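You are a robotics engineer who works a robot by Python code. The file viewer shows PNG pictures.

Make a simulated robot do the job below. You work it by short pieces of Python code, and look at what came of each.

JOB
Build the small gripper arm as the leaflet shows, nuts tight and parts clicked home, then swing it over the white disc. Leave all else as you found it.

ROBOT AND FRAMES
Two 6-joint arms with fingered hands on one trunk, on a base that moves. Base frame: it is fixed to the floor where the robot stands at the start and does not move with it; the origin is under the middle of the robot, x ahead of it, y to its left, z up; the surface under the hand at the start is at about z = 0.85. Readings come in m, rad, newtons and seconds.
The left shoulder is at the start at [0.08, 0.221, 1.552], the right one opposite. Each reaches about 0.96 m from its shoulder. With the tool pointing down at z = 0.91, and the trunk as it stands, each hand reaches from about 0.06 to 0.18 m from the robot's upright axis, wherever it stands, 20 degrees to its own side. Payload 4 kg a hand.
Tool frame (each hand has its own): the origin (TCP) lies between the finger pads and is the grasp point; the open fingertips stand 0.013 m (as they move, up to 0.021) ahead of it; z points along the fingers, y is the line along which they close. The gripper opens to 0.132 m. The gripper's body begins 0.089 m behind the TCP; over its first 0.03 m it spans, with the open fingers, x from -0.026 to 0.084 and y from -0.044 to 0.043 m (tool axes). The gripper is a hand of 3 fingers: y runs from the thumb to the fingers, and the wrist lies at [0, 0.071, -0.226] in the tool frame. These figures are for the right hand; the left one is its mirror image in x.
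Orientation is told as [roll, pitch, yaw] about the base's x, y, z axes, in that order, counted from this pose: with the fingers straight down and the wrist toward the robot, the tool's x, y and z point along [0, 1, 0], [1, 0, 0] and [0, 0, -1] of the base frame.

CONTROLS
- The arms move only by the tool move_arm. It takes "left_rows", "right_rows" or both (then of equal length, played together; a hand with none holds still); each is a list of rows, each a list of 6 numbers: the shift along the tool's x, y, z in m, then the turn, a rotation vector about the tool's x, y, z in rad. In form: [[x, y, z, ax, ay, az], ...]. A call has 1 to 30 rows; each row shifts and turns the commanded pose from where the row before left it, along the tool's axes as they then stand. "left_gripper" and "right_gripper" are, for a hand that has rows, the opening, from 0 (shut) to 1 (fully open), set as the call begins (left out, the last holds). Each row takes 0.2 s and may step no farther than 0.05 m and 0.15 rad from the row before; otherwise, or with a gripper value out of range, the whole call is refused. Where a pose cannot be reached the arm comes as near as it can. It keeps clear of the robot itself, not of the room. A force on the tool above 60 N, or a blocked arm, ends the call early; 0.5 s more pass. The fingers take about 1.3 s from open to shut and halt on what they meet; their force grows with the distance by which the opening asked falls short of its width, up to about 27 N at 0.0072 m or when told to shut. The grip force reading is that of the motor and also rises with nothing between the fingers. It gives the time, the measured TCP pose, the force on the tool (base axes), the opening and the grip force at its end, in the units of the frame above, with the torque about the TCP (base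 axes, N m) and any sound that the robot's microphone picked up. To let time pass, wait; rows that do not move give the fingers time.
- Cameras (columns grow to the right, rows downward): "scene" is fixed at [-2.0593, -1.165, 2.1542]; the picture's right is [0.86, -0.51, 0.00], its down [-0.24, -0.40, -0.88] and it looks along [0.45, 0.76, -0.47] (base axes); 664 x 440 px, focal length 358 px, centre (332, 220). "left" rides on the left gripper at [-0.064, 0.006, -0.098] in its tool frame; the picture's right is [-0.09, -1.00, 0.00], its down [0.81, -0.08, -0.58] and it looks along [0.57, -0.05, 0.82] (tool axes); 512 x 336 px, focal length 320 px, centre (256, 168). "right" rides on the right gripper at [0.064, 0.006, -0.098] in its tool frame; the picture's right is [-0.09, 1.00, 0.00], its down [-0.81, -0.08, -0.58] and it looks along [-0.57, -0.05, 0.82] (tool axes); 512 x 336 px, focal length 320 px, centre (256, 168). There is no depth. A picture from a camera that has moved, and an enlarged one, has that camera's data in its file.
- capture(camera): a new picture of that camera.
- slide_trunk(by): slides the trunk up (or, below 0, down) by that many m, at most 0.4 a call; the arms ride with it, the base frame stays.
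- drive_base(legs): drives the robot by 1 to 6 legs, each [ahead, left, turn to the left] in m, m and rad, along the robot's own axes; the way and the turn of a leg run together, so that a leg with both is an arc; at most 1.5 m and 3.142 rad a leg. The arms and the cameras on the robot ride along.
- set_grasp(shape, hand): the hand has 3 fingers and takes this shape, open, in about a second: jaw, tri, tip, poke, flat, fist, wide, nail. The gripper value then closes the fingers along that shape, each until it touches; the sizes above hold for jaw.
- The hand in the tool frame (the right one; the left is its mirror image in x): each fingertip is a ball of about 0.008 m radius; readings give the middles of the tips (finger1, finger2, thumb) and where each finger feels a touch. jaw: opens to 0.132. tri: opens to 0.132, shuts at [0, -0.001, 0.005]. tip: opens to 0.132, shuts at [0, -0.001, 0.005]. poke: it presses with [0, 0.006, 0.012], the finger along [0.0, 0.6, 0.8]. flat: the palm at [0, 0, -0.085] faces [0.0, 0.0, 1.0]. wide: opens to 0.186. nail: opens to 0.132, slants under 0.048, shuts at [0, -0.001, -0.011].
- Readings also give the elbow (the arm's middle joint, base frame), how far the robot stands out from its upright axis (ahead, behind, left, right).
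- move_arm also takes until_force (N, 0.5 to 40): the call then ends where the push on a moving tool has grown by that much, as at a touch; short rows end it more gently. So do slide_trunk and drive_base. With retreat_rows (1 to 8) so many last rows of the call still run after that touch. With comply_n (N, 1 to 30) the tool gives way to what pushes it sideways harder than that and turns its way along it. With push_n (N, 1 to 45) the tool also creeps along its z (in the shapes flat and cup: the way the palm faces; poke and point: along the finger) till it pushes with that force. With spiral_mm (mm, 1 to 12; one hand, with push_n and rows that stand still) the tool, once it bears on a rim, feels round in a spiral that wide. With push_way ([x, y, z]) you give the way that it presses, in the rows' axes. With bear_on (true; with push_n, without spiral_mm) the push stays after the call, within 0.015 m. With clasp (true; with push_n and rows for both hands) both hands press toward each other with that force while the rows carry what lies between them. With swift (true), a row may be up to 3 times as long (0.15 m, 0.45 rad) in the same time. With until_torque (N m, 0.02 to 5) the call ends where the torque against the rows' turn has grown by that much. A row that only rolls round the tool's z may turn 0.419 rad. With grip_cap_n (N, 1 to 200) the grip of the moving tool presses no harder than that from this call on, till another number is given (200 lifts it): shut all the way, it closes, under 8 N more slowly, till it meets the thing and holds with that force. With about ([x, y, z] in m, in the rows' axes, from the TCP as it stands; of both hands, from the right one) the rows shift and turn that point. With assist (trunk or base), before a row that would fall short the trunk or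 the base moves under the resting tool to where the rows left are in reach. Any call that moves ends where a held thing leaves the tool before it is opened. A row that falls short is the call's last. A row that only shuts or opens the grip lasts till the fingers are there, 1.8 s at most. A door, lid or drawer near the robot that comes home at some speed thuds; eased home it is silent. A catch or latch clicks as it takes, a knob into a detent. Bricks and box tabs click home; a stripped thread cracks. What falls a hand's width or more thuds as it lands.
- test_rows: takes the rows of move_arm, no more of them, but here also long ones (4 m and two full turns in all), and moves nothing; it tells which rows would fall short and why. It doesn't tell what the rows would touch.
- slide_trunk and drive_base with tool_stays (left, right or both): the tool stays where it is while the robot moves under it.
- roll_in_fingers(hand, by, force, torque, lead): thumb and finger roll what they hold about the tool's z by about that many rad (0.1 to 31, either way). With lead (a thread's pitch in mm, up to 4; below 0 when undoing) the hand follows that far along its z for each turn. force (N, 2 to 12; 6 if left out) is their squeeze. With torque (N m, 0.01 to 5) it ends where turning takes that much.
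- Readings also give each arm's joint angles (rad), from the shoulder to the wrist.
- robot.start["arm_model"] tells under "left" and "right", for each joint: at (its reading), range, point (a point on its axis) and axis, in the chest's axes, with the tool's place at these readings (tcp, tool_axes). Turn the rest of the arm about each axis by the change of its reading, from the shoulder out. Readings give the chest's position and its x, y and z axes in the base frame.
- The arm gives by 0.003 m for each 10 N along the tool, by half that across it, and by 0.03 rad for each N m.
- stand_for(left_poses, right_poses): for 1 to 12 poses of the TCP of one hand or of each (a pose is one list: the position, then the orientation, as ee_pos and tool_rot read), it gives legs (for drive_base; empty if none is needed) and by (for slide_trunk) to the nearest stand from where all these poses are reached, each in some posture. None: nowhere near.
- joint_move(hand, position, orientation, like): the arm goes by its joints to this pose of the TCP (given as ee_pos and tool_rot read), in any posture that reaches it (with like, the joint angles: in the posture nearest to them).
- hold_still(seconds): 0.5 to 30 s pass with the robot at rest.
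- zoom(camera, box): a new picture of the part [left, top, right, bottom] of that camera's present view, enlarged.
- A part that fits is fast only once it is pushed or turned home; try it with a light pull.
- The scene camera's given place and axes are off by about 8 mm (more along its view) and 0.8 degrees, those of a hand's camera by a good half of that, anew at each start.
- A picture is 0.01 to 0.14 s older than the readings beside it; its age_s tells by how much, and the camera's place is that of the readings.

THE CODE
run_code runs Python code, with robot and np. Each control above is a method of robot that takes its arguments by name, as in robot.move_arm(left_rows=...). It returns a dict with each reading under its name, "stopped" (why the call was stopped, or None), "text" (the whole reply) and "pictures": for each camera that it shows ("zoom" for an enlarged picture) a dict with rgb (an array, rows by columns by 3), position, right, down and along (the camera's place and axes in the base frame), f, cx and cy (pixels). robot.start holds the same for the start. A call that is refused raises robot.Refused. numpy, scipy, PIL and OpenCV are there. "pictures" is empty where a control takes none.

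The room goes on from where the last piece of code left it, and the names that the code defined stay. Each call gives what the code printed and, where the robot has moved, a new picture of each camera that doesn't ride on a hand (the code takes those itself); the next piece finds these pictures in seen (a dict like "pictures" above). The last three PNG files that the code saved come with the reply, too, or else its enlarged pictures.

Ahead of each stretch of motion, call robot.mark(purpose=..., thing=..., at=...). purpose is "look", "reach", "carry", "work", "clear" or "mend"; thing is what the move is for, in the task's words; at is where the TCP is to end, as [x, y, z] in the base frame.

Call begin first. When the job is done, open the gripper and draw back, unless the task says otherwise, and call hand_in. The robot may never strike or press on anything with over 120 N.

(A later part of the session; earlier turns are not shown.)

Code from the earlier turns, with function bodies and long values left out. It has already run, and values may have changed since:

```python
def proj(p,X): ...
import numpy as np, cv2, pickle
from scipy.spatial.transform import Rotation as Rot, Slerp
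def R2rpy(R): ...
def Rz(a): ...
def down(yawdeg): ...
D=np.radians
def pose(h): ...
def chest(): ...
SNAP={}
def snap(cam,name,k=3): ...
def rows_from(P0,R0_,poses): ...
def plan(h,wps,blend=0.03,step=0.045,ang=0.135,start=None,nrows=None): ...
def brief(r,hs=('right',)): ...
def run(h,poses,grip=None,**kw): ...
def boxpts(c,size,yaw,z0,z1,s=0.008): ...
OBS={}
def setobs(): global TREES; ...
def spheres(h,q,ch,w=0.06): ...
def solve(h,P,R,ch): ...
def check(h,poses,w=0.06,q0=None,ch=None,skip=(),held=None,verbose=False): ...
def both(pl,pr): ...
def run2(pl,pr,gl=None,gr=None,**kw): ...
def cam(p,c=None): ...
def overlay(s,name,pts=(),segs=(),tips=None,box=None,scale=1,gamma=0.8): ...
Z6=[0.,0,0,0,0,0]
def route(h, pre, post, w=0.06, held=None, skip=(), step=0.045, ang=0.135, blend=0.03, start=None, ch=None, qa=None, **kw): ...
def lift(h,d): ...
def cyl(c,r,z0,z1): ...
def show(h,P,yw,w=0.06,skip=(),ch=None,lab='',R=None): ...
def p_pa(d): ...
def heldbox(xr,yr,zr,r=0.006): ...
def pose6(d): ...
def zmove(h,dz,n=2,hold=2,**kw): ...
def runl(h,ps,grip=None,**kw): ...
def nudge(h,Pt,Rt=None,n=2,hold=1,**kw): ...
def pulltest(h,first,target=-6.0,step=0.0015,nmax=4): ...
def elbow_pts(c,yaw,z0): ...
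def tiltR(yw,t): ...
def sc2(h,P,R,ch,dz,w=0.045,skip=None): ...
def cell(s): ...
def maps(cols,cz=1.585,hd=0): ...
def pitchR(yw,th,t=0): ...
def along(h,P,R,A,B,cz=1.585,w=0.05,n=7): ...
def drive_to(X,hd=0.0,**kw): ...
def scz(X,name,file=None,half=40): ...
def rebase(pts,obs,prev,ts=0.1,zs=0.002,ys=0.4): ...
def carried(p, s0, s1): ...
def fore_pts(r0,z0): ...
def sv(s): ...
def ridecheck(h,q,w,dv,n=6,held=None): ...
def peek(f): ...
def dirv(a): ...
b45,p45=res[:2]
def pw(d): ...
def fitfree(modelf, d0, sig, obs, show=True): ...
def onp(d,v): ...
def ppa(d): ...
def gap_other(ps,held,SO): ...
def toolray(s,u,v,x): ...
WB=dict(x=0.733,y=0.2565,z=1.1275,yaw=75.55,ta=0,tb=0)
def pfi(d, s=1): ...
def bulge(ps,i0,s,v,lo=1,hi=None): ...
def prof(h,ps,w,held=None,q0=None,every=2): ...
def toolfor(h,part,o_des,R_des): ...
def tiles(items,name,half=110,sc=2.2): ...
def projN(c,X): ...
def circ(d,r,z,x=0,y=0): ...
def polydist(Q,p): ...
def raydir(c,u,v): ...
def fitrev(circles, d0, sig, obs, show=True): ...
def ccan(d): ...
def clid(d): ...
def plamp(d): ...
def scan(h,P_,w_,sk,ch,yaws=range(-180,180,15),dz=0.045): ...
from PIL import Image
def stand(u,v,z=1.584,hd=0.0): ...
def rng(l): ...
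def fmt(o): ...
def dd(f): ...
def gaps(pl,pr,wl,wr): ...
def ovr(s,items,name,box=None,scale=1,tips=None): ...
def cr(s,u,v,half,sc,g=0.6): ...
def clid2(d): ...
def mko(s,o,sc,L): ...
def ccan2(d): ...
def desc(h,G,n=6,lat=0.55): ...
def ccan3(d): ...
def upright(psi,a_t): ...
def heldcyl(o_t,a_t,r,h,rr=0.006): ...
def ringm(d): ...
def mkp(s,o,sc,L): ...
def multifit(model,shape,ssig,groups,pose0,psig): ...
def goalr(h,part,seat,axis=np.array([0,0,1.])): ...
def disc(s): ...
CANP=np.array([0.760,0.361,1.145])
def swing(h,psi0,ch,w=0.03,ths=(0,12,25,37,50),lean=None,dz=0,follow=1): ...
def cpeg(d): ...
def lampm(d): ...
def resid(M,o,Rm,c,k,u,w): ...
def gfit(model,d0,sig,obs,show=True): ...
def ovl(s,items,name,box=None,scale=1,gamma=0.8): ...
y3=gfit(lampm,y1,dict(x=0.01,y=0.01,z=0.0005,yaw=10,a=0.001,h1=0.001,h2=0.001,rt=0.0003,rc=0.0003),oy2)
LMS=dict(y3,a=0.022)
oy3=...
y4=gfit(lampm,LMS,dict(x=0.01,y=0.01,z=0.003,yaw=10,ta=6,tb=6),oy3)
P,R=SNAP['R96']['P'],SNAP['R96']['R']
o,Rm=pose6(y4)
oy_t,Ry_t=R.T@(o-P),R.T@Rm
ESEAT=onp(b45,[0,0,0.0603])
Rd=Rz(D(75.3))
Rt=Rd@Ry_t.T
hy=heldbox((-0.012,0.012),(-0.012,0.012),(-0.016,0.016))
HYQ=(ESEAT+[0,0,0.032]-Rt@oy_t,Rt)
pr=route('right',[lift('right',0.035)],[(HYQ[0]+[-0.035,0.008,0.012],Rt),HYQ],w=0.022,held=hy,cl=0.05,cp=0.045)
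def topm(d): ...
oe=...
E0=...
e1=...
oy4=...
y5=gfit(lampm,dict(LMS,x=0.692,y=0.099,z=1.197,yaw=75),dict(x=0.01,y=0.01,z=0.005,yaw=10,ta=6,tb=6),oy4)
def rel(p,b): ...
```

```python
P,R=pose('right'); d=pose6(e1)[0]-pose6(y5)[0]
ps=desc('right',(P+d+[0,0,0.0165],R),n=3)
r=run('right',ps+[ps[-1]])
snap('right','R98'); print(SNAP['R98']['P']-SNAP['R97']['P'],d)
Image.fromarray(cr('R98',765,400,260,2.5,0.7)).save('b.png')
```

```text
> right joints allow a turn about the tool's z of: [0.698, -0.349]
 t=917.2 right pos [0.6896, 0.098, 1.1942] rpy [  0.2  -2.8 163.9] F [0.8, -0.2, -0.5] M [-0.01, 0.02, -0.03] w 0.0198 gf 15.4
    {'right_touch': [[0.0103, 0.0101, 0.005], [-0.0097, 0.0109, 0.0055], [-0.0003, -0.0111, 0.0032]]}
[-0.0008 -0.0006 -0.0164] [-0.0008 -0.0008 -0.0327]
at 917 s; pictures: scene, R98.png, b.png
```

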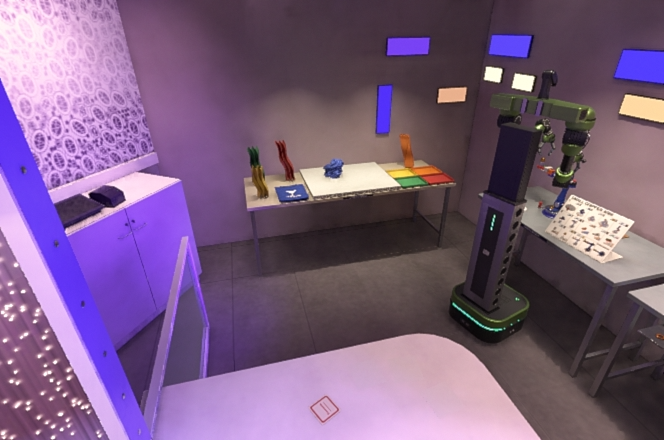

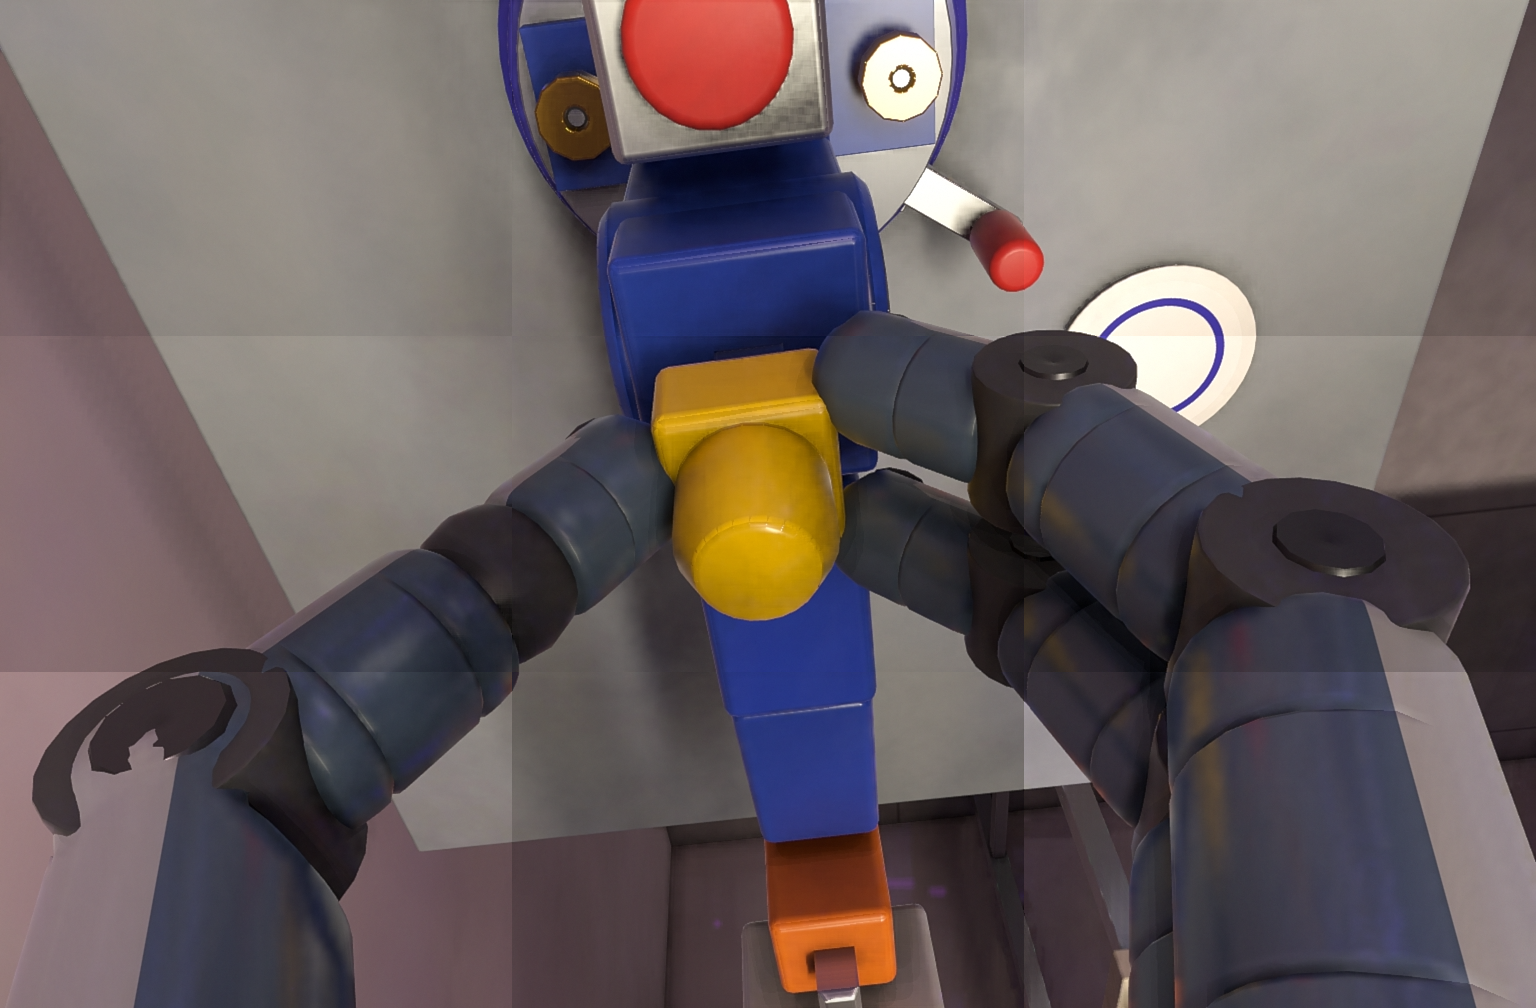

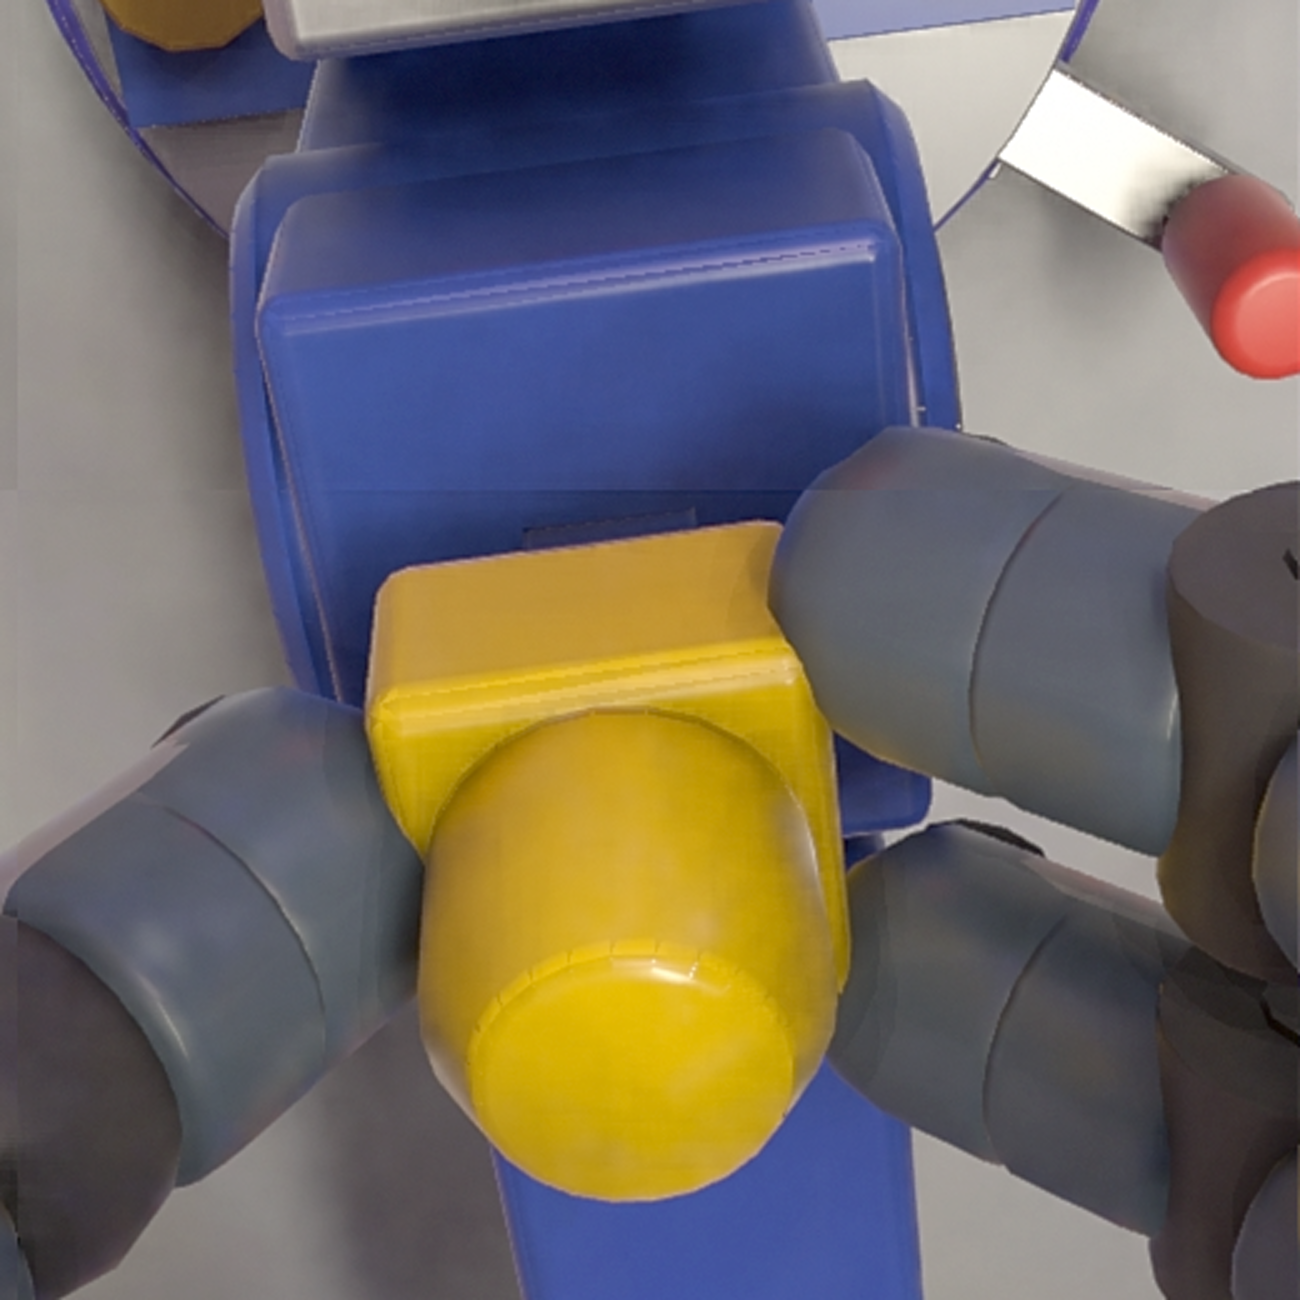

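```python
oe2=mko('R98',(505,140),2.5,{'tmm-tmp':[(295,302),(860,232)],'smm-spm':[(258,335),(336,695)],'smp-spp':[(903,280),(931,790)],'spm-spp':[(880,831)],'pbmm':[(524,528)],'pbmp':[(696,508)]})
e2=gfit(topm,e1,dict(x=0.005,y=0.005,z=0.001,yaw=0.3,ta=0.2,tb=0.2),oe2)
y6=gfit(lampm,dict(y5,z=1.181),dict(x=0.01,y=0.01,z=0.005,yaw=10,ta=6,tb=6),[('R98',)+o[1:] for o in oy4])
rel(y6,e2)
P,R=pose('right'); d=pose6(e2)[0]-pose6(y6)[0]; print(d)
if np.hypot(d[0],d[1])<0.0015:
    robot.mark(purpose='work',thing='yellow lamp',at=[float(v) for v in P+d])
    zs=np.r_[0.0015,np.linspace(0.004,-d[2]+0.007,8)]
    r=run('right',[(P+[d[0],d[1],-z],R) for z in zs],until_force=8)
    print('went',pose('right')[0]-P)
    snap('right','R99'); print(SNAP['R99']['P']-SNAP['R98']['P'])
    Image.fromarray(cr('R99',765,400,260,2.5,0.7)).save('b.png')
```

```text
{'x': '0.6911(0.0001)', 'y': '0.0990(0.0002)', 'z': '1.1645(0.0004)', 'yaw': '75.0633(0.1816)', 'ta': '-0.1943(0.2003)', 'tb': '-0.0080(0.1965)'}
  res [-0.3  0.3  0.4  0.9 -0.3 -0.1 -1.7 -0.6 -0.2 -0.4 -0.8]
{'x': '0.6918(0.0001)', 'y': '0.0984(0.0002)', 'z': '1.1806(0.0005)', 'yaw': '75.5062(0.4509)', 'ta': '-0.3563(0.3914)', 'tb': '-0.0028(0.4363)'}
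  res [ 0.3 -0.5 -0.2 -1.2 -0.6 -0.6  0.8  0.3 -1.  -1.5  1.2 -0.9]
part in base [-0.0004 -0.0009  0.0161] rot deg [-0.0361  0.1579  0.4429]
[-0.0007  0.0006 -0.0161]
STOPPED: stopped in row 9 (right hand): the force on the tool changed by as much as was asked; the commanded pose now lies on the row's line, as far along as the tool got
  > right joints allow a turn about the tool's z of: [0.698, -0.349]
  > heard: snap
  > stopped in row 9 (right hand): the force on the tool changed by as much as was asked; the commanded pose now lies on the row's line, as far along as the tool got
 t=919.6 right pos [0.6894, 0.0999, 1.1797] rpy [  0.2  -2.5 163.9] F [-0.9, -1.8, 0.4] M [-0.02, -0.02, -0.06] w 0.0203 gf 15.9
    {'right_touch': [[0.0112, 0.0102, 0.0038], [-0.0096, 0.0116, 0.0042], [-0.0002, -0.0106, 0.0026]]}
went [-0.0002  0.0019 -0.0145]
[-0.0013  0.001  -0.0136]
at 920 s; pictures: scene, R99.png, b.png
```

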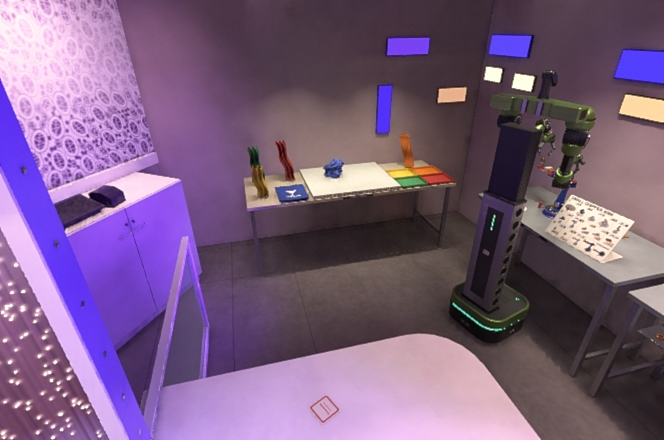

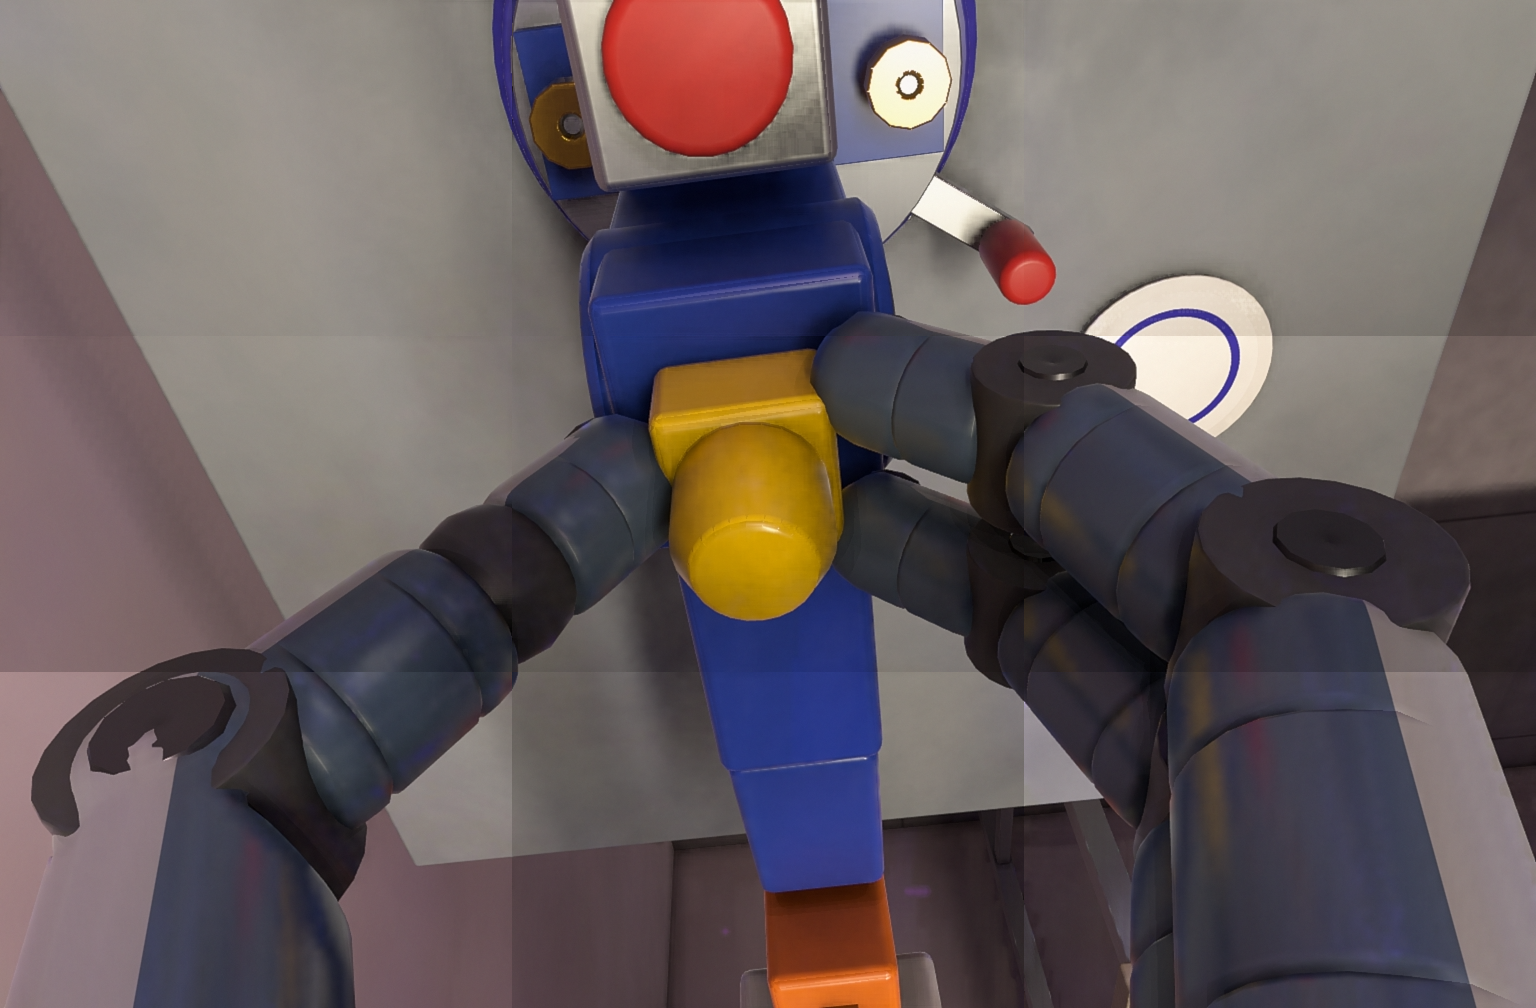

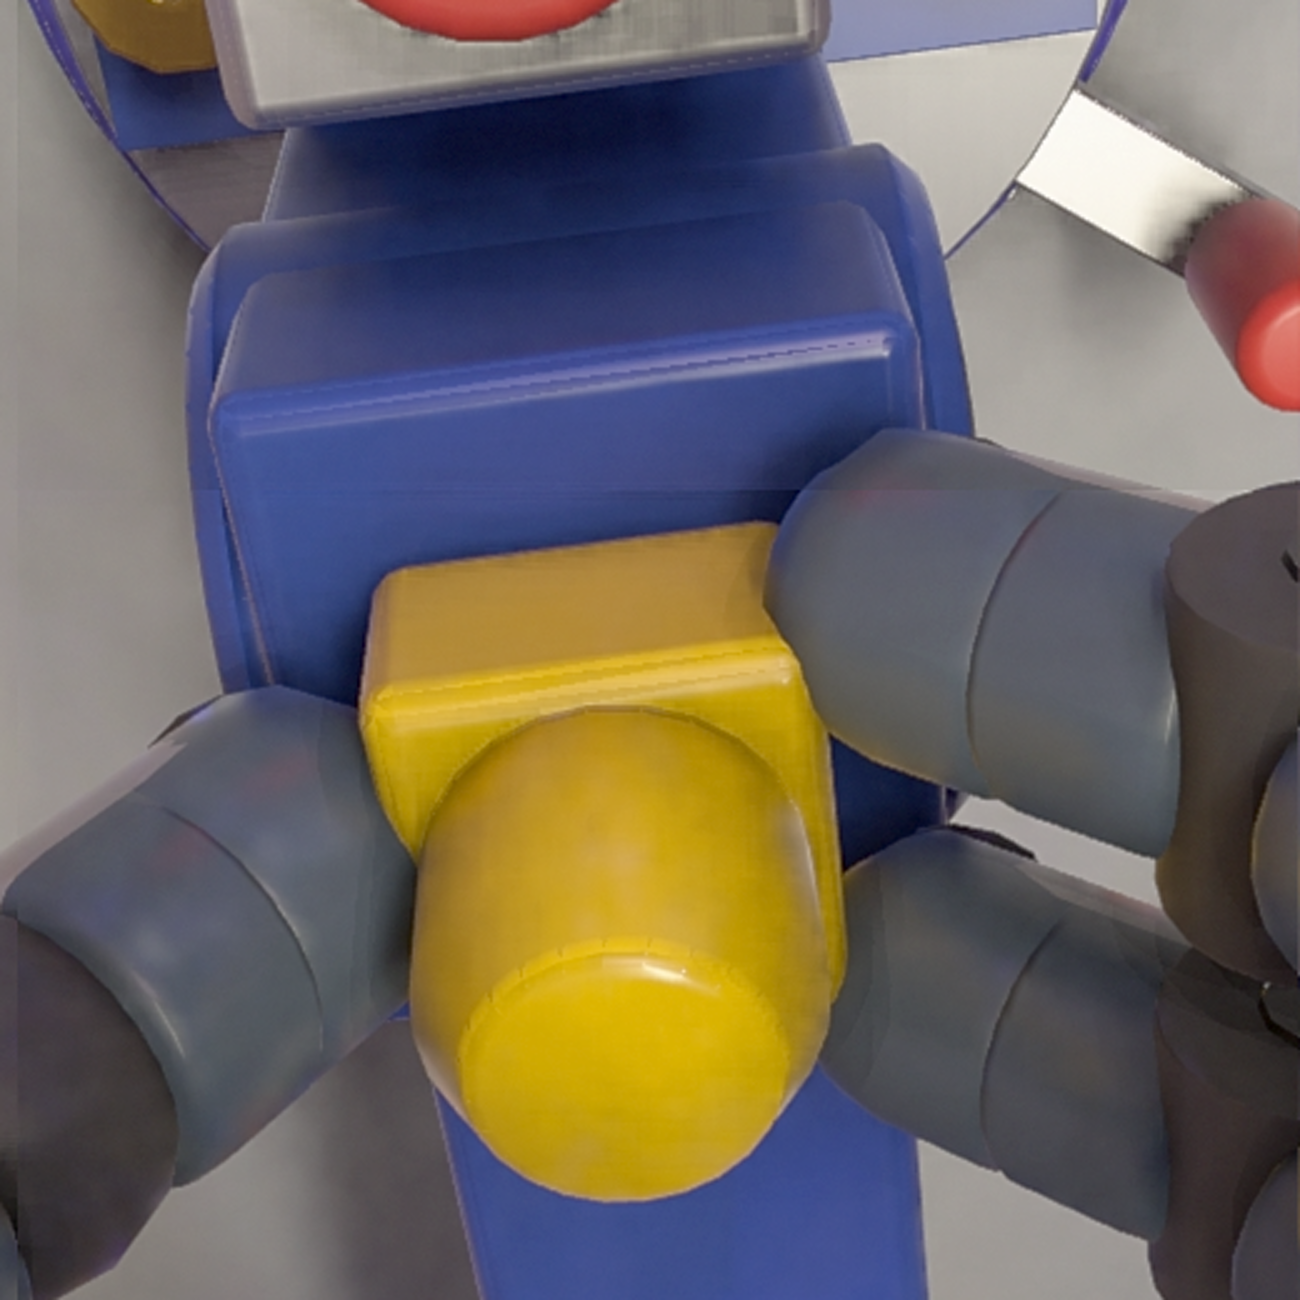

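```python
P0=pose('right')[0].copy()
r=zmove('right',0.0022,n=1,hold=3)
print(pose('right')[0]-P0)
```

```text
> right joints allow a turn about the tool's z of: [0.698, -0.349]
 t=920.4 right pos [0.6888, 0.1008, 1.1797] rpy [  0.2  -2.5 163.8] F [1.6, -2.6, -3.3] M [-0.06, -0.04, -0.03] w 0.0198 gf 15.8
    {'right_mean force': [1.02, -2.64, -2.5], 'right_touch': [[0.0108, 0.0095, 0.0043], [-0.0099, 0.0101, 0.004], [-0.0004, -0.0125, 0.0044]]}
[-0.0006  0.0009  0.    ]
at 920 s; pictures: scene
```

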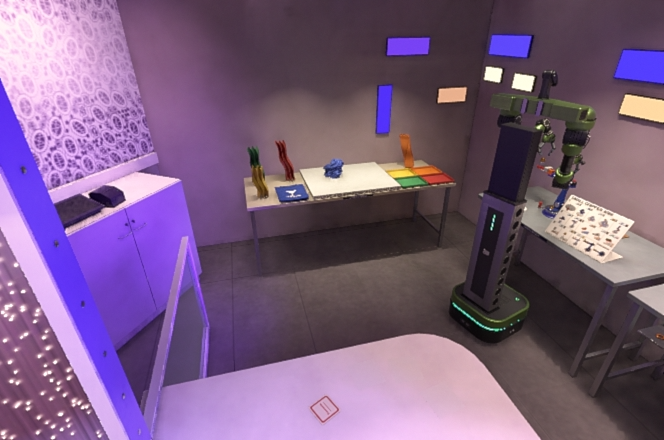

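```python
OBS['yl2']=np.vstack([boxpts(pose6(e2)[0],(0.022,0.022),75.2,1.164,1.178,0.005),cyl(pose6(e2)[0],0.0095,1.178,1.196)]); setobs()
WP=np.array([0.5443,0.0145,0.8655]); WSEAT=onp(WB,[0,0,0.0352])
for h in ('left','right'):
    for psi in (9,99,189,279):
        for dz in (0,0.05): 
            try: show(h,WP+[0,0,dz],psi,w=0.038,skip=('wl',))
            except Exception as e: print(h,psi,'x')
    for psi in (75.5,165.5,255.5):
        for dz in (0,0.032): show(h,WSEAT+[0,0,0.0155+dz],psi,w=0.022,skip=('wrist2','palm2'))
```

```text
left 9 [0.544 0.014 0.866] m0.43 c-0.002 elbow [-0.69  0.58  0.    0.5   0.51 -1.58  0.73]
 left 9 [0.544 0.014 0.916] m0.20 c-0.006 smotor2 [-0.69  0.45  0.    0.89  0.52 -1.8   0.85]
 left 99 [0.544 0.014 0.866] m0.86 c0.016 leaflet [-0.71  0.17  0.    1.14  0.59 -0.83  2.14]
 left 99 [0.544 0.014 0.916] m0.75 c0.028 leaflet [-0.71  0.12  0.    1.35  0.53 -0.97  2.25]
 left 189 [0.544 0.014 0.866] m0.93 c-0.017 leaflet [-0.94  0.23  0.    1.06 -0.72 -1.05 -1.75]
 left 189 [0.544 0.014 0.916] m0.82 c-0.009 leaflet [-0.94  0.18  0.    1.28 -0.67 -1.18 -1.87]
 left 279 [0.544 0.014 0.866] out of reach
 left 279 [0.544 0.014 0.916] m0.11 c-0.016 leaflet [-0.88  0.52  0.    0.77 -0.35 -1.9  -0.54]
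 left 75.5 [0.733 0.256 1.178] out of reach
 left 75.5 [0.733 0.256 1.21 ] out of reach
 left 165.5 [0.733 0.256 1.178] out of reach
 left 165.5 [0.733 0.256 1.21 ] out of reach
 left 255.5 [0.733 0.256 1.178] m0.00 c0.019 fore [-0.33  0.5   0.    1.59 -0.78 -2.01 -1.87]
 left 255.5 [0.733 0.256 1.21 ] out of reach
 right 9 [0.544 0.014 0.866] m0.00 c-0.017 leaflet [-0.27  0.15  0.    1.17  0.08 -2.01  0.11]
 right 9 [0.544 0.014 0.916] out of reach
 right 99 [0.544 0.014 0.866] m0.41 c0.016 leaflet [-0.48 -0.01  0.    1.35 -0.66 -1.6  -1.18]
 right 99 [0.544 0.014 0.916] m0.29 c0.012 leaflet [-0.48 -0.04  0.    1.54 -0.66 -1.72 -1.27]
 right 189 [0.544 0.014 0.866] m0.12 c-0.018 leaflet [-0.32 -0.23  0.    1.58 -0.17 -0.66 -2.88]
 right 189 [0.544 0.014 0.916] m0.08 c-0.009 leaflet [-0.32 -0.27  0.    1.76 -0.14 -0.8  -2.92]
 right 279 [0.544 0.014 0.866] m0.55 c-0.038 leaflet [-0.08 -0.06  0.    1.41  0.7  -1.45  1.37]
 right 279 [0.544 0.014 0.916] m0.44 c-0.016 leaflet [-0.08 -0.09  0.    1.59  0.7  -1.57  1.47]
 right 75.5 [0.733 0.256 1.178] out of reach
 right 75.5 [0.733 0.256 1.21 ] out of reach
 right 165.5 [0.733 0.256 1.178] m0.47 c0.020 fore [-0.67  0.62  0.    1.38 -0.54 -1.54 -2.33]
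 right 165.5 [0.733 0.256 1.21 ] m0.41 c0.052 fore [-0.67  0.65  0.    1.43 -0.54 -1.6  -2.37]
 right 255.5 [0.733 0.256 1.178] m0.50 c0.019 fore [-0.5   0.6   0.    1.41  0.49 -1.5   2.41]
 right 255.5 [0.733 0.256 1.21 ] m0.44 c0.047 lid2 [-0.5   0.64  0.    1.45  0.49 -1.57  2.45]
at 920 s; pictures: none, as the robot has not moved
```

```python
def who(h,P,R,w,skip=()):
    q=solve(h,np.array(P),R,chest())[0]; a,H=spheres(h,q,chest(),w); out=[]
    for nm,S in (('arm',a),('hand',H)):
        d,i=TREES['leaflet'].query(S[:,:3]); d=d-S[:,3]; k=d.argmin(); out.append((nm,round(d[k],3),np.round((S[k,:3]-P)@R,3),np.round(OBS['leaflet'][i[k]],3)))
    return out
for off in [(0,0,0),(0.0,0.0,0.025),(0.003,0.012,0.045),(0.005,0.025,0.06),(0.01,0.05,0.1)]:
    print(off,who('right',WP+off,down(99),0.036))
for p,psi in [((0.62,0.58,1.2),150),((0.6,0.6,1.15),150),((0.66,0.58,1.22),160),((0.55,0.6,1.1),150)]:
    show('left',np.array(p),psi,w=0.132)
overlay('L20','a.png',pts=OBS['leaflet'][::7],gamma=0.7)
```

```text
(0, 0, 0) [('arm', np.float64(0.042), array([ 0.071,  0.049, -0.242]), array([ 0.499, -0.026,  1.082])), ('hand', np.float64(0.016), array([ 0.   , -0.027,  0.001]), array([ 0.545, -0.035,  0.853]))]
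(0.0, 0.0, 0.025) [('arm', np.float64(0.049), array([ 0.072,  0.049, -0.236]), array([ 0.509, -0.028,  1.099])), ('hand', np.float64(0.017), array([ 0.064,  0.006, -0.1  ]), array([ 0.458, -0.017,  1.004]))]
(0.003, 0.012, 0.045) [('arm', np.float64(0.061), array([ 0.072,  0.047, -0.232]), array([ 0.513, -0.029,  1.107])), ('hand', np.float64(0.025), array([ 0.064,  0.006, -0.1  ]), array([ 0.462, -0.018,  1.013]))]
(0.005, 0.025, 0.06) [('arm', np.float64(0.072), array([ 0.085,  0.039, -0.23 ]), array([ 0.518, -0.03 ,  1.116])), ('hand', np.float64(0.036), array([ 0.064,  0.006, -0.1  ]), array([ 0.472, -0.02 ,  1.03 ]))]
(0.01, 0.05, 0.1) [('arm', np.float64(0.095), array([ 0.11 ,  0.024, -0.218]), array([ 0.518, -0.03 ,  1.116])), ('hand', np.float64(0.058), array([ 0.   , -0.012, -0.125]), array([ 0.513, -0.029,  1.107]))]
 left 150 [0.62 0.58 1.2 ] m0.12 c0.159 lid2 [ 0.64  0.29  0.    1.99  0.67 -1.88  2.32]
 left 150 [0.6  0.6  1.15] m0.20 c0.182 red2 [ 0.71  0.22  0.    1.93  0.67 -1.81  2.19]
 left 160 [0.66 0.58 1.22] m0.21 c0.161 lid2 [ 0.58  0.37  0.    1.93  0.55 -1.8   2.49]
 left 150 [0.55 0.6  1.1 ] m0.24 c0.208 palm2 [ 0.79  0.07  0.    1.96  0.69 -1.76  2.06]
at 920 s; pictures: a.png
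```

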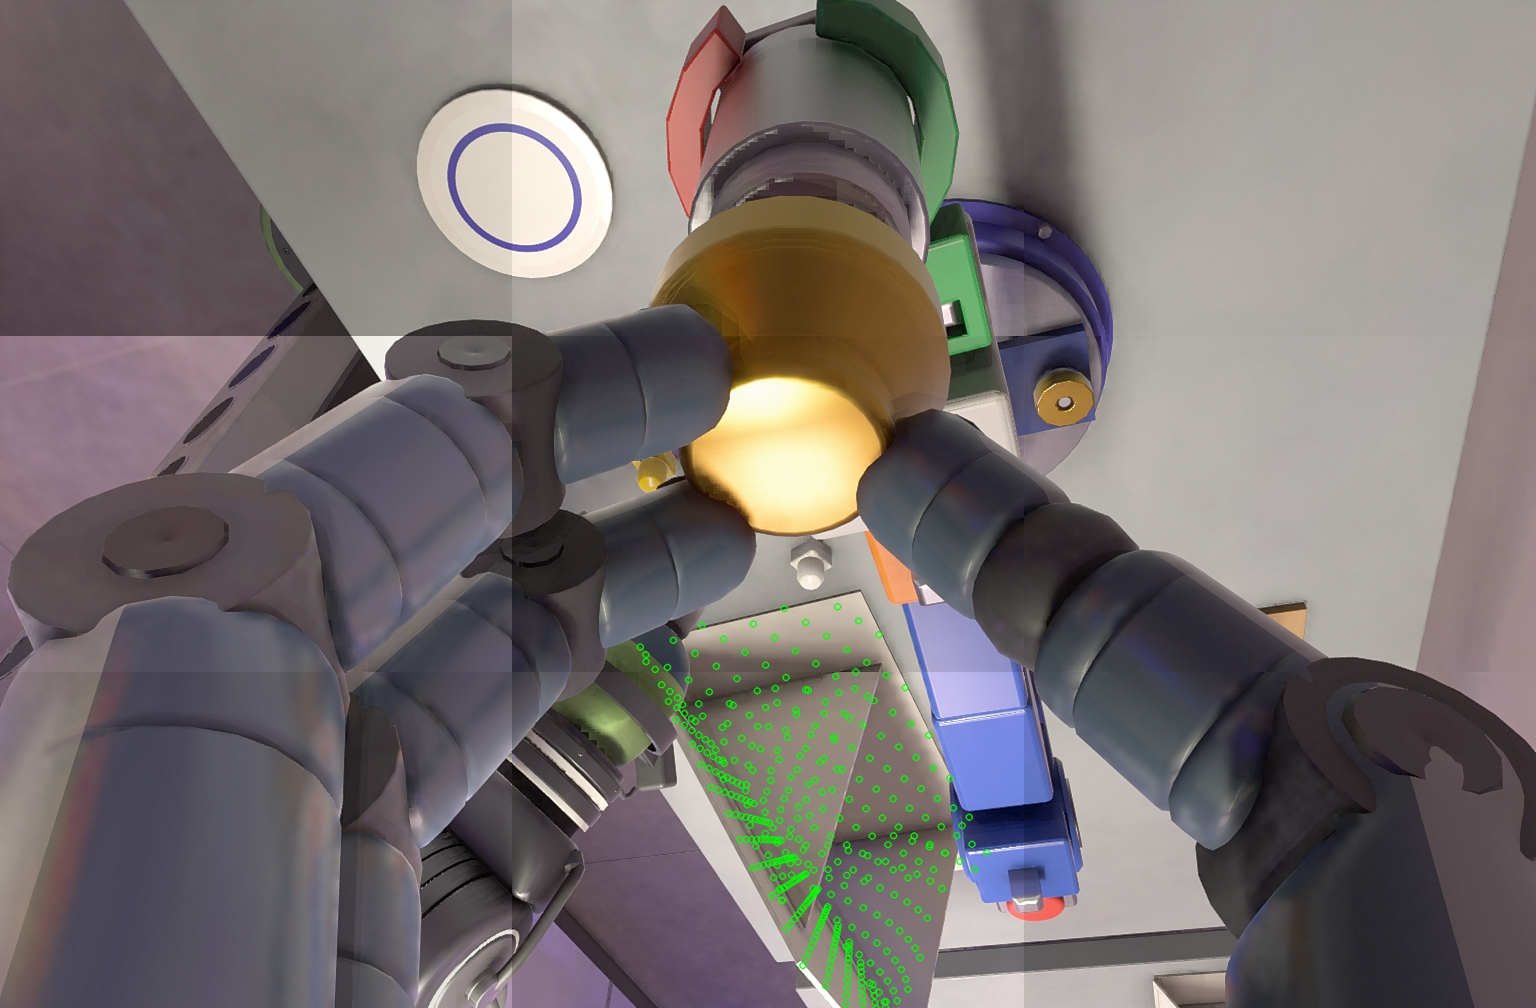

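```python
P,R=pose('right')
robot.mark(purpose='clear',thing='yellow lamp',at=[float(P[0]),float(P[1]),float(P[2]+0.045)])
r=brief(robot.move_arm(right_rows=[Z6]*3,right_gripper=0.038/0.132))
print(r['right_fingertips'])
P,R=pose('right')
HW=(WP+[0.003,0.018,0.054],down(99))
REST=(np.array([0.62,0.60,1.17]),down(152))
pl=plan('left',[(np.array([0.735,0.41,1.262]),down(148)),REST]); ql=check('left',pl,w=0.09)
pr=route('right',[(P+[0,0,0.044],R)],[(HW[0]+[0.004,0.03,0.04],down(101)),HW],w=0.038,cl=0.05,cp=0.04,blend=0.02,other=np.vstack(spheres('left',ql,chest(),0.09)))
qr=check('right',pr,w=0.038,skip=('yl2','elbow')); prof('right',pr,0.038,every=1); print(gaps(pl,pr,0.09,0.038)); print(np.array([np.r_[p[0],np.degrees(R2rpy(p[1]))] for p in pr]))
```

```text
> right joints allow a turn about the tool's z of: [0.698, -0.349]
 t=922.9 right pos [0.6887, 0.1011, 1.1798] rpy [  0.2  -2.5 163.9] F [0.9, -0.1, 0.6] M [0.0, 0.0, 0.01] w 0.0386 gf 0.0
    {'right_mean force': [0.16, -0.71, -0.17]}
[[0.0121, 0.0271, 0.0045], [-0.0117, 0.0255, 0.0048], [0.0005, -0.0286, 0.0041]]
left: 8 rows, ikerr 0.0000, margin 0.19 @0, clear 0.021 lid2 @1, dq 0.10
right: 12 rows, ikerr 0.0000, margin 0.15 @4, clear 0.022 wl @11, dq 0.19
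0:0.006yl2 1:0.032yl2 2:0.059yl2 3:0.051smot 4:0.039smot 5:0.043smot 6:0.050elbo 7:0.050leaf 8:0.052leaf 9:0.055leaf 10:0.038wl 11:0.022wl
[0.183 0.227 0.254 0.268 0.271 0.256 0.243 0.231 0.223 0.227 0.248 0.262]
[[  0.6886   0.1008   1.2065   0.1729  -2.5008 163.8333]
 [  0.674    0.0727   1.2316   0.1915  -0.5541 160.1054]
 [  0.6465   0.0424   1.2285  -0.1541   1.0754 152.952 ]
 [  0.6225   0.0325   1.2071  -0.5816   1.1072 145.3181]
 [  0.6041   0.0355   1.1722  -0.6927   0.5982 137.6911]
 [  0.5902   0.0436   1.1307  -0.5149   0.3255 130.6992]
 [  0.5788   0.0515   1.0885  -0.299    0.4211 124.4409]
 [  0.5681   0.0576   1.0457  -0.181    0.6803 118.1932]
 [  0.5582   0.0612   1.0028  -0.1629   0.7756 111.0781]
 [  0.5521   0.0618   0.9677  -0.0762   0.2886 103.4535]
 [  0.5489   0.0445   0.9355   0.       0.      99.7979]
 [  0.5473   0.0325   0.9195   0.       0.      99.    ]]
at 923 s; pictures: scene
```

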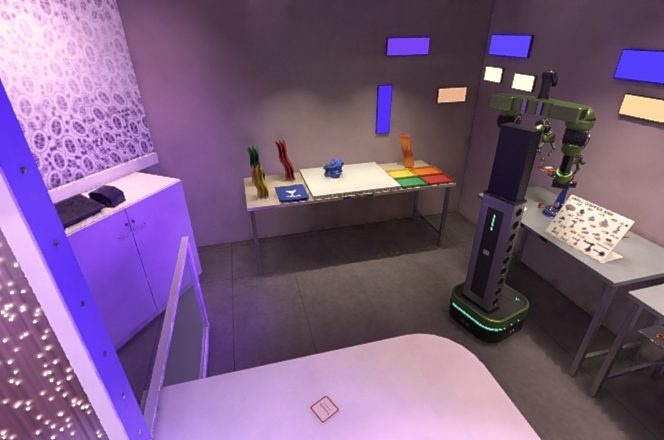

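```python
P,R=pose('right')
pre=[(P+[0,0,0.012],R),(P+[0,0,0.032],R)]
pr=pre+route('right',[(P+[0,0,0.05],R)],[(HW[0]+[0.004,0.03,0.04],down(101)),HW],w=0.038,cl=0.05,cp=0.045,blend=0.02,start=pre[-1],step=0.04,other=np.vstack(spheres('left',ql,chest(),0.09)))
pl=plan('left',[(np.array([0.74,0.405,1.268]),down(148)),REST],step=0.035); ql=check('left',pl,w=0.1); prof('left',pl,0.1,every=1)
qr=check('right',pr,w=0.038,skip=('yl2','elbow')); prof('right',pr,0.038,every=1)
a,b=both(pl,pr); t=robot.test_rows(left_rows=rows_from(*pose('left'),a),right_rows=rows_from(*pose('right'),b))['text']; print(t[:60])
if t.startswith('every row'):
    robot.mark(purpose='reach',thing='white lamp',at=[float(v) for v in WP])
    r=run2(pl,pr+[pr[-1]],gl=0.1/0.132)
    snap('right','R100'); print(SNAP['R100']['P'])
    u=proj(cam('R100'),np.array([0.5443,0.0145,0.865])); print(u)
    Image.fromarray(cr('R100',u[0],u[1],110,6,0.9)).save('b.png')
```

```text
left: 10 rows, ikerr 0.0000, margin 0.19 @0, clear 0.026 lid2 @2, dq 0.09
0:0.031lid2 1:0.027lid2 2:0.026lid2 3:0.042lid2 4:0.065lid2 5:0.092lid2 6:0.121lid2 7:0.151lid2 8:0.176lid2 9:0.190lid2
right: 15 rows, ikerr 0.0000, margin 0.15 @6, clear 0.022 wl @14, dq 0.17
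0:0.006yl2 1:0.009yl2 2:0.023yl2 3:0.044yl2 4:0.065smot 5:0.052smot 6:0.043smot 7:0.046smot 8:0.052smot 9:0.054leaf 10:0.050leaf 11:0.053leaf 12:0.053leaf 13:0.035wl 14:0.022wl
every row is in reach
left fingertips at the last pose, as n
  > left joints allow a turn about the tool's z of: [0.349, -0.873]
  > right joints allow a turn about the tool's z of: [0.524, -1.571]
 t=926.3 left pos [0.6202, 0.599, 1.1687] rpy [  0.2   0.1 151.7] F [-0.4, 0.8, -0.1] M [0.03, -0.01, -0.01] w 0.0994 gf 0.0
 t=926.3 right pos [0.5441, 0.0341, 0.9198] rpy [ 0.2 -0.1 99.1] F [-0.3, -0.9, -0.3] M [-0.03, 0.02, 0.01] w 0.0389 gf 0.0
[0.5454 0.0328 0.9195]
[652.0927 294.1909]
at 926 s; pictures: scene, R100.png, b.png
```

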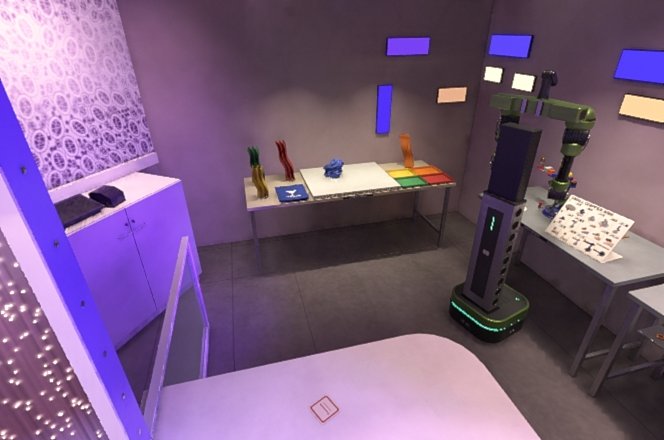

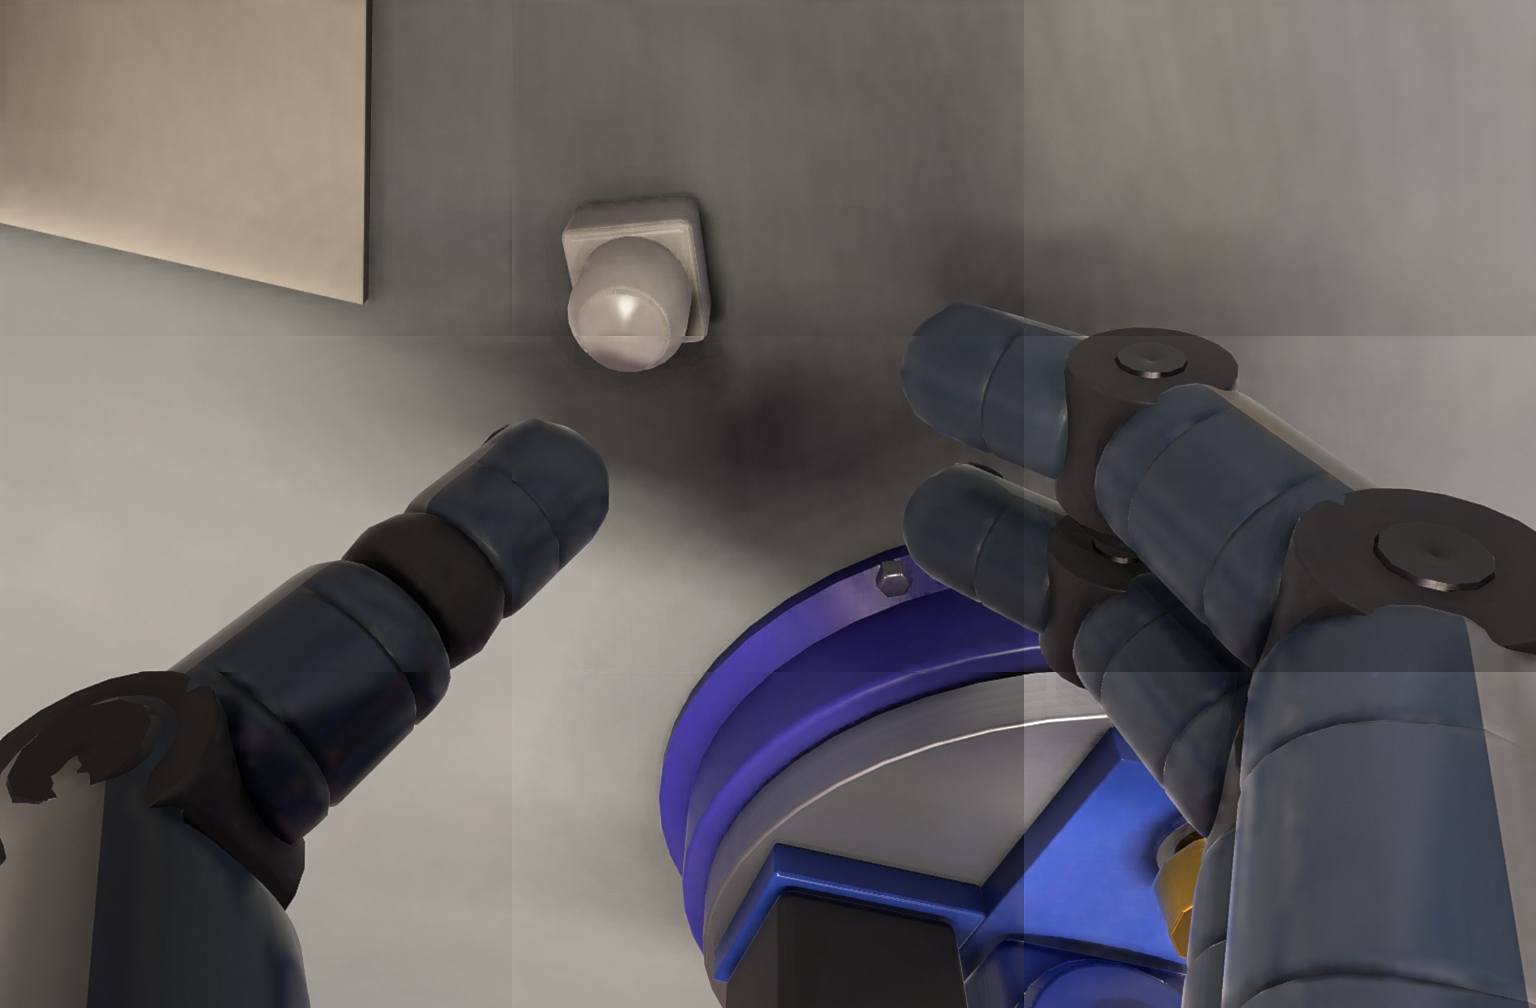

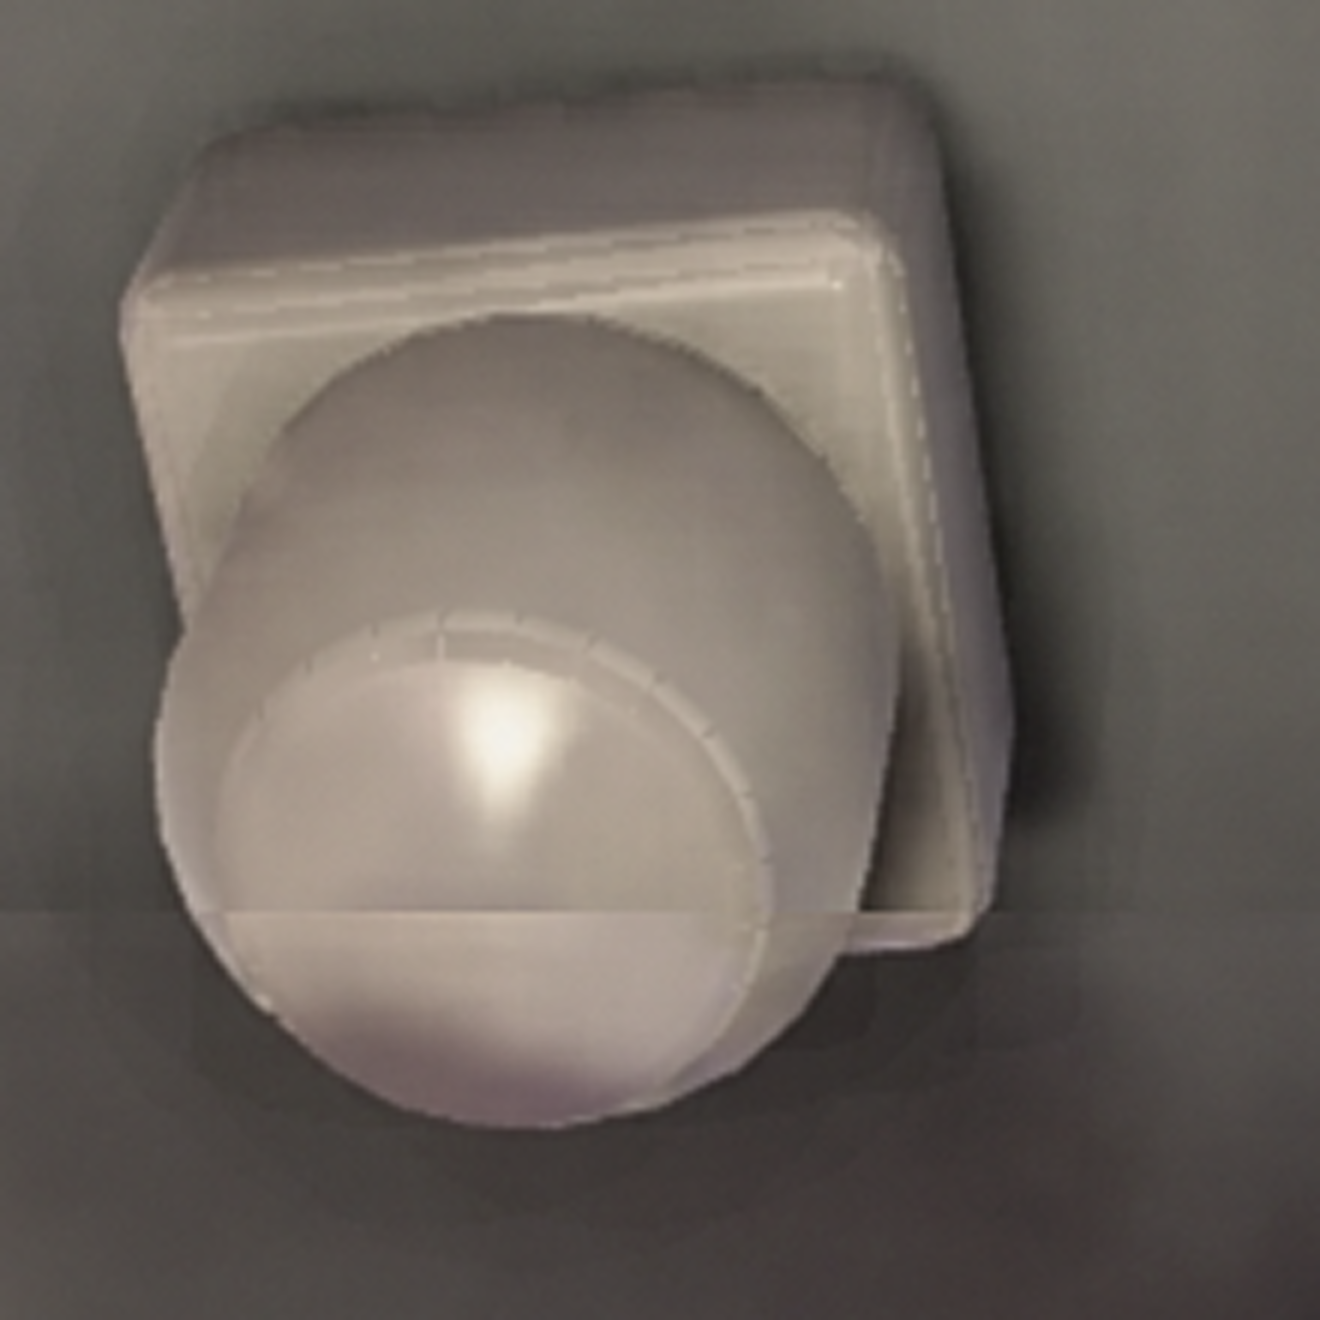

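```python
ow=mko('R100',(542,184),6,{'bmm-bmp':[(260,128),(860,73)],'tmm-tmp':[(180,288),(820,228)],'smm-spm':[(122,340),(184,620)],'bmp-bpp':[(940,170),(1012,690)],'spm-spp':[(860,953),(950,946)],'cap':[(480,610),(212,850),(775,880),(520,1128)],'neck':[(530,314)]})
w1=gfit(lampm,dict(LMS,x=0.5443,y=0.0145,z=0.85,yaw=9,ta=0,tb=0),dict(x=0.01,y=0.01,z=0.001,yaw=10,a=0.0002,h1=0.0003,h2=0.001),ow)
P,R=pose('right'); off=P-SNAP['R100']['P']
Gw=(np.array([w1['x'],w1['y'],0.8655])+off*[1,1,0.5],down(w1['yaw']+90)); print(Gw[0])
ps=plan('right',[(Gw[0]+[0,0.002,0.03],Gw[1]),Gw],blend=0.008,step=0.011)
check('right',ps,w=0.038,skip=('wl',)); prof('right',ps,0.038,every=1); print(np.array([p[0] for p in ps]))
```

```text
{'x': '0.5443(0.0003)', 'y': '0.0117(0.0001)', 'z': '0.8504(0.0008)', 'yaw': '8.9209(0.4158)', 'a': '0.0219(0.0001)', 'h1': '0.0130(0.0003)', 'h2': '0.0290(0.0003)'}
  res [-0.2 -0.2  0.8  0.4 -0.1 -0.   0.3  0.   0.3  0.3  0.3  0.2  0.3  0.2  1.4]
[0.5431 0.013  0.8656]
right: 7 rows, ikerr 0.0000, margin 0.26 @0, clear 0.014 leaflet @6, dq 0.04
0:0.017wl 1:0.010wl 2:0.005wl 3:0.005wl 4:0.006wl 5:0.006wl 6:0.006wl
[[0.5439 0.0303 0.915 ]
 [0.5436 0.0239 0.907 ]
 [0.5432 0.0179 0.8987]
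 [0.5431 0.0146 0.8891]
 [0.5431 0.0139 0.8789]
 [0.5431 0.0133 0.8702]
 [0.5431 0.013  0.8656]]
at 926 s; pictures: none, as the robot has not moved
```

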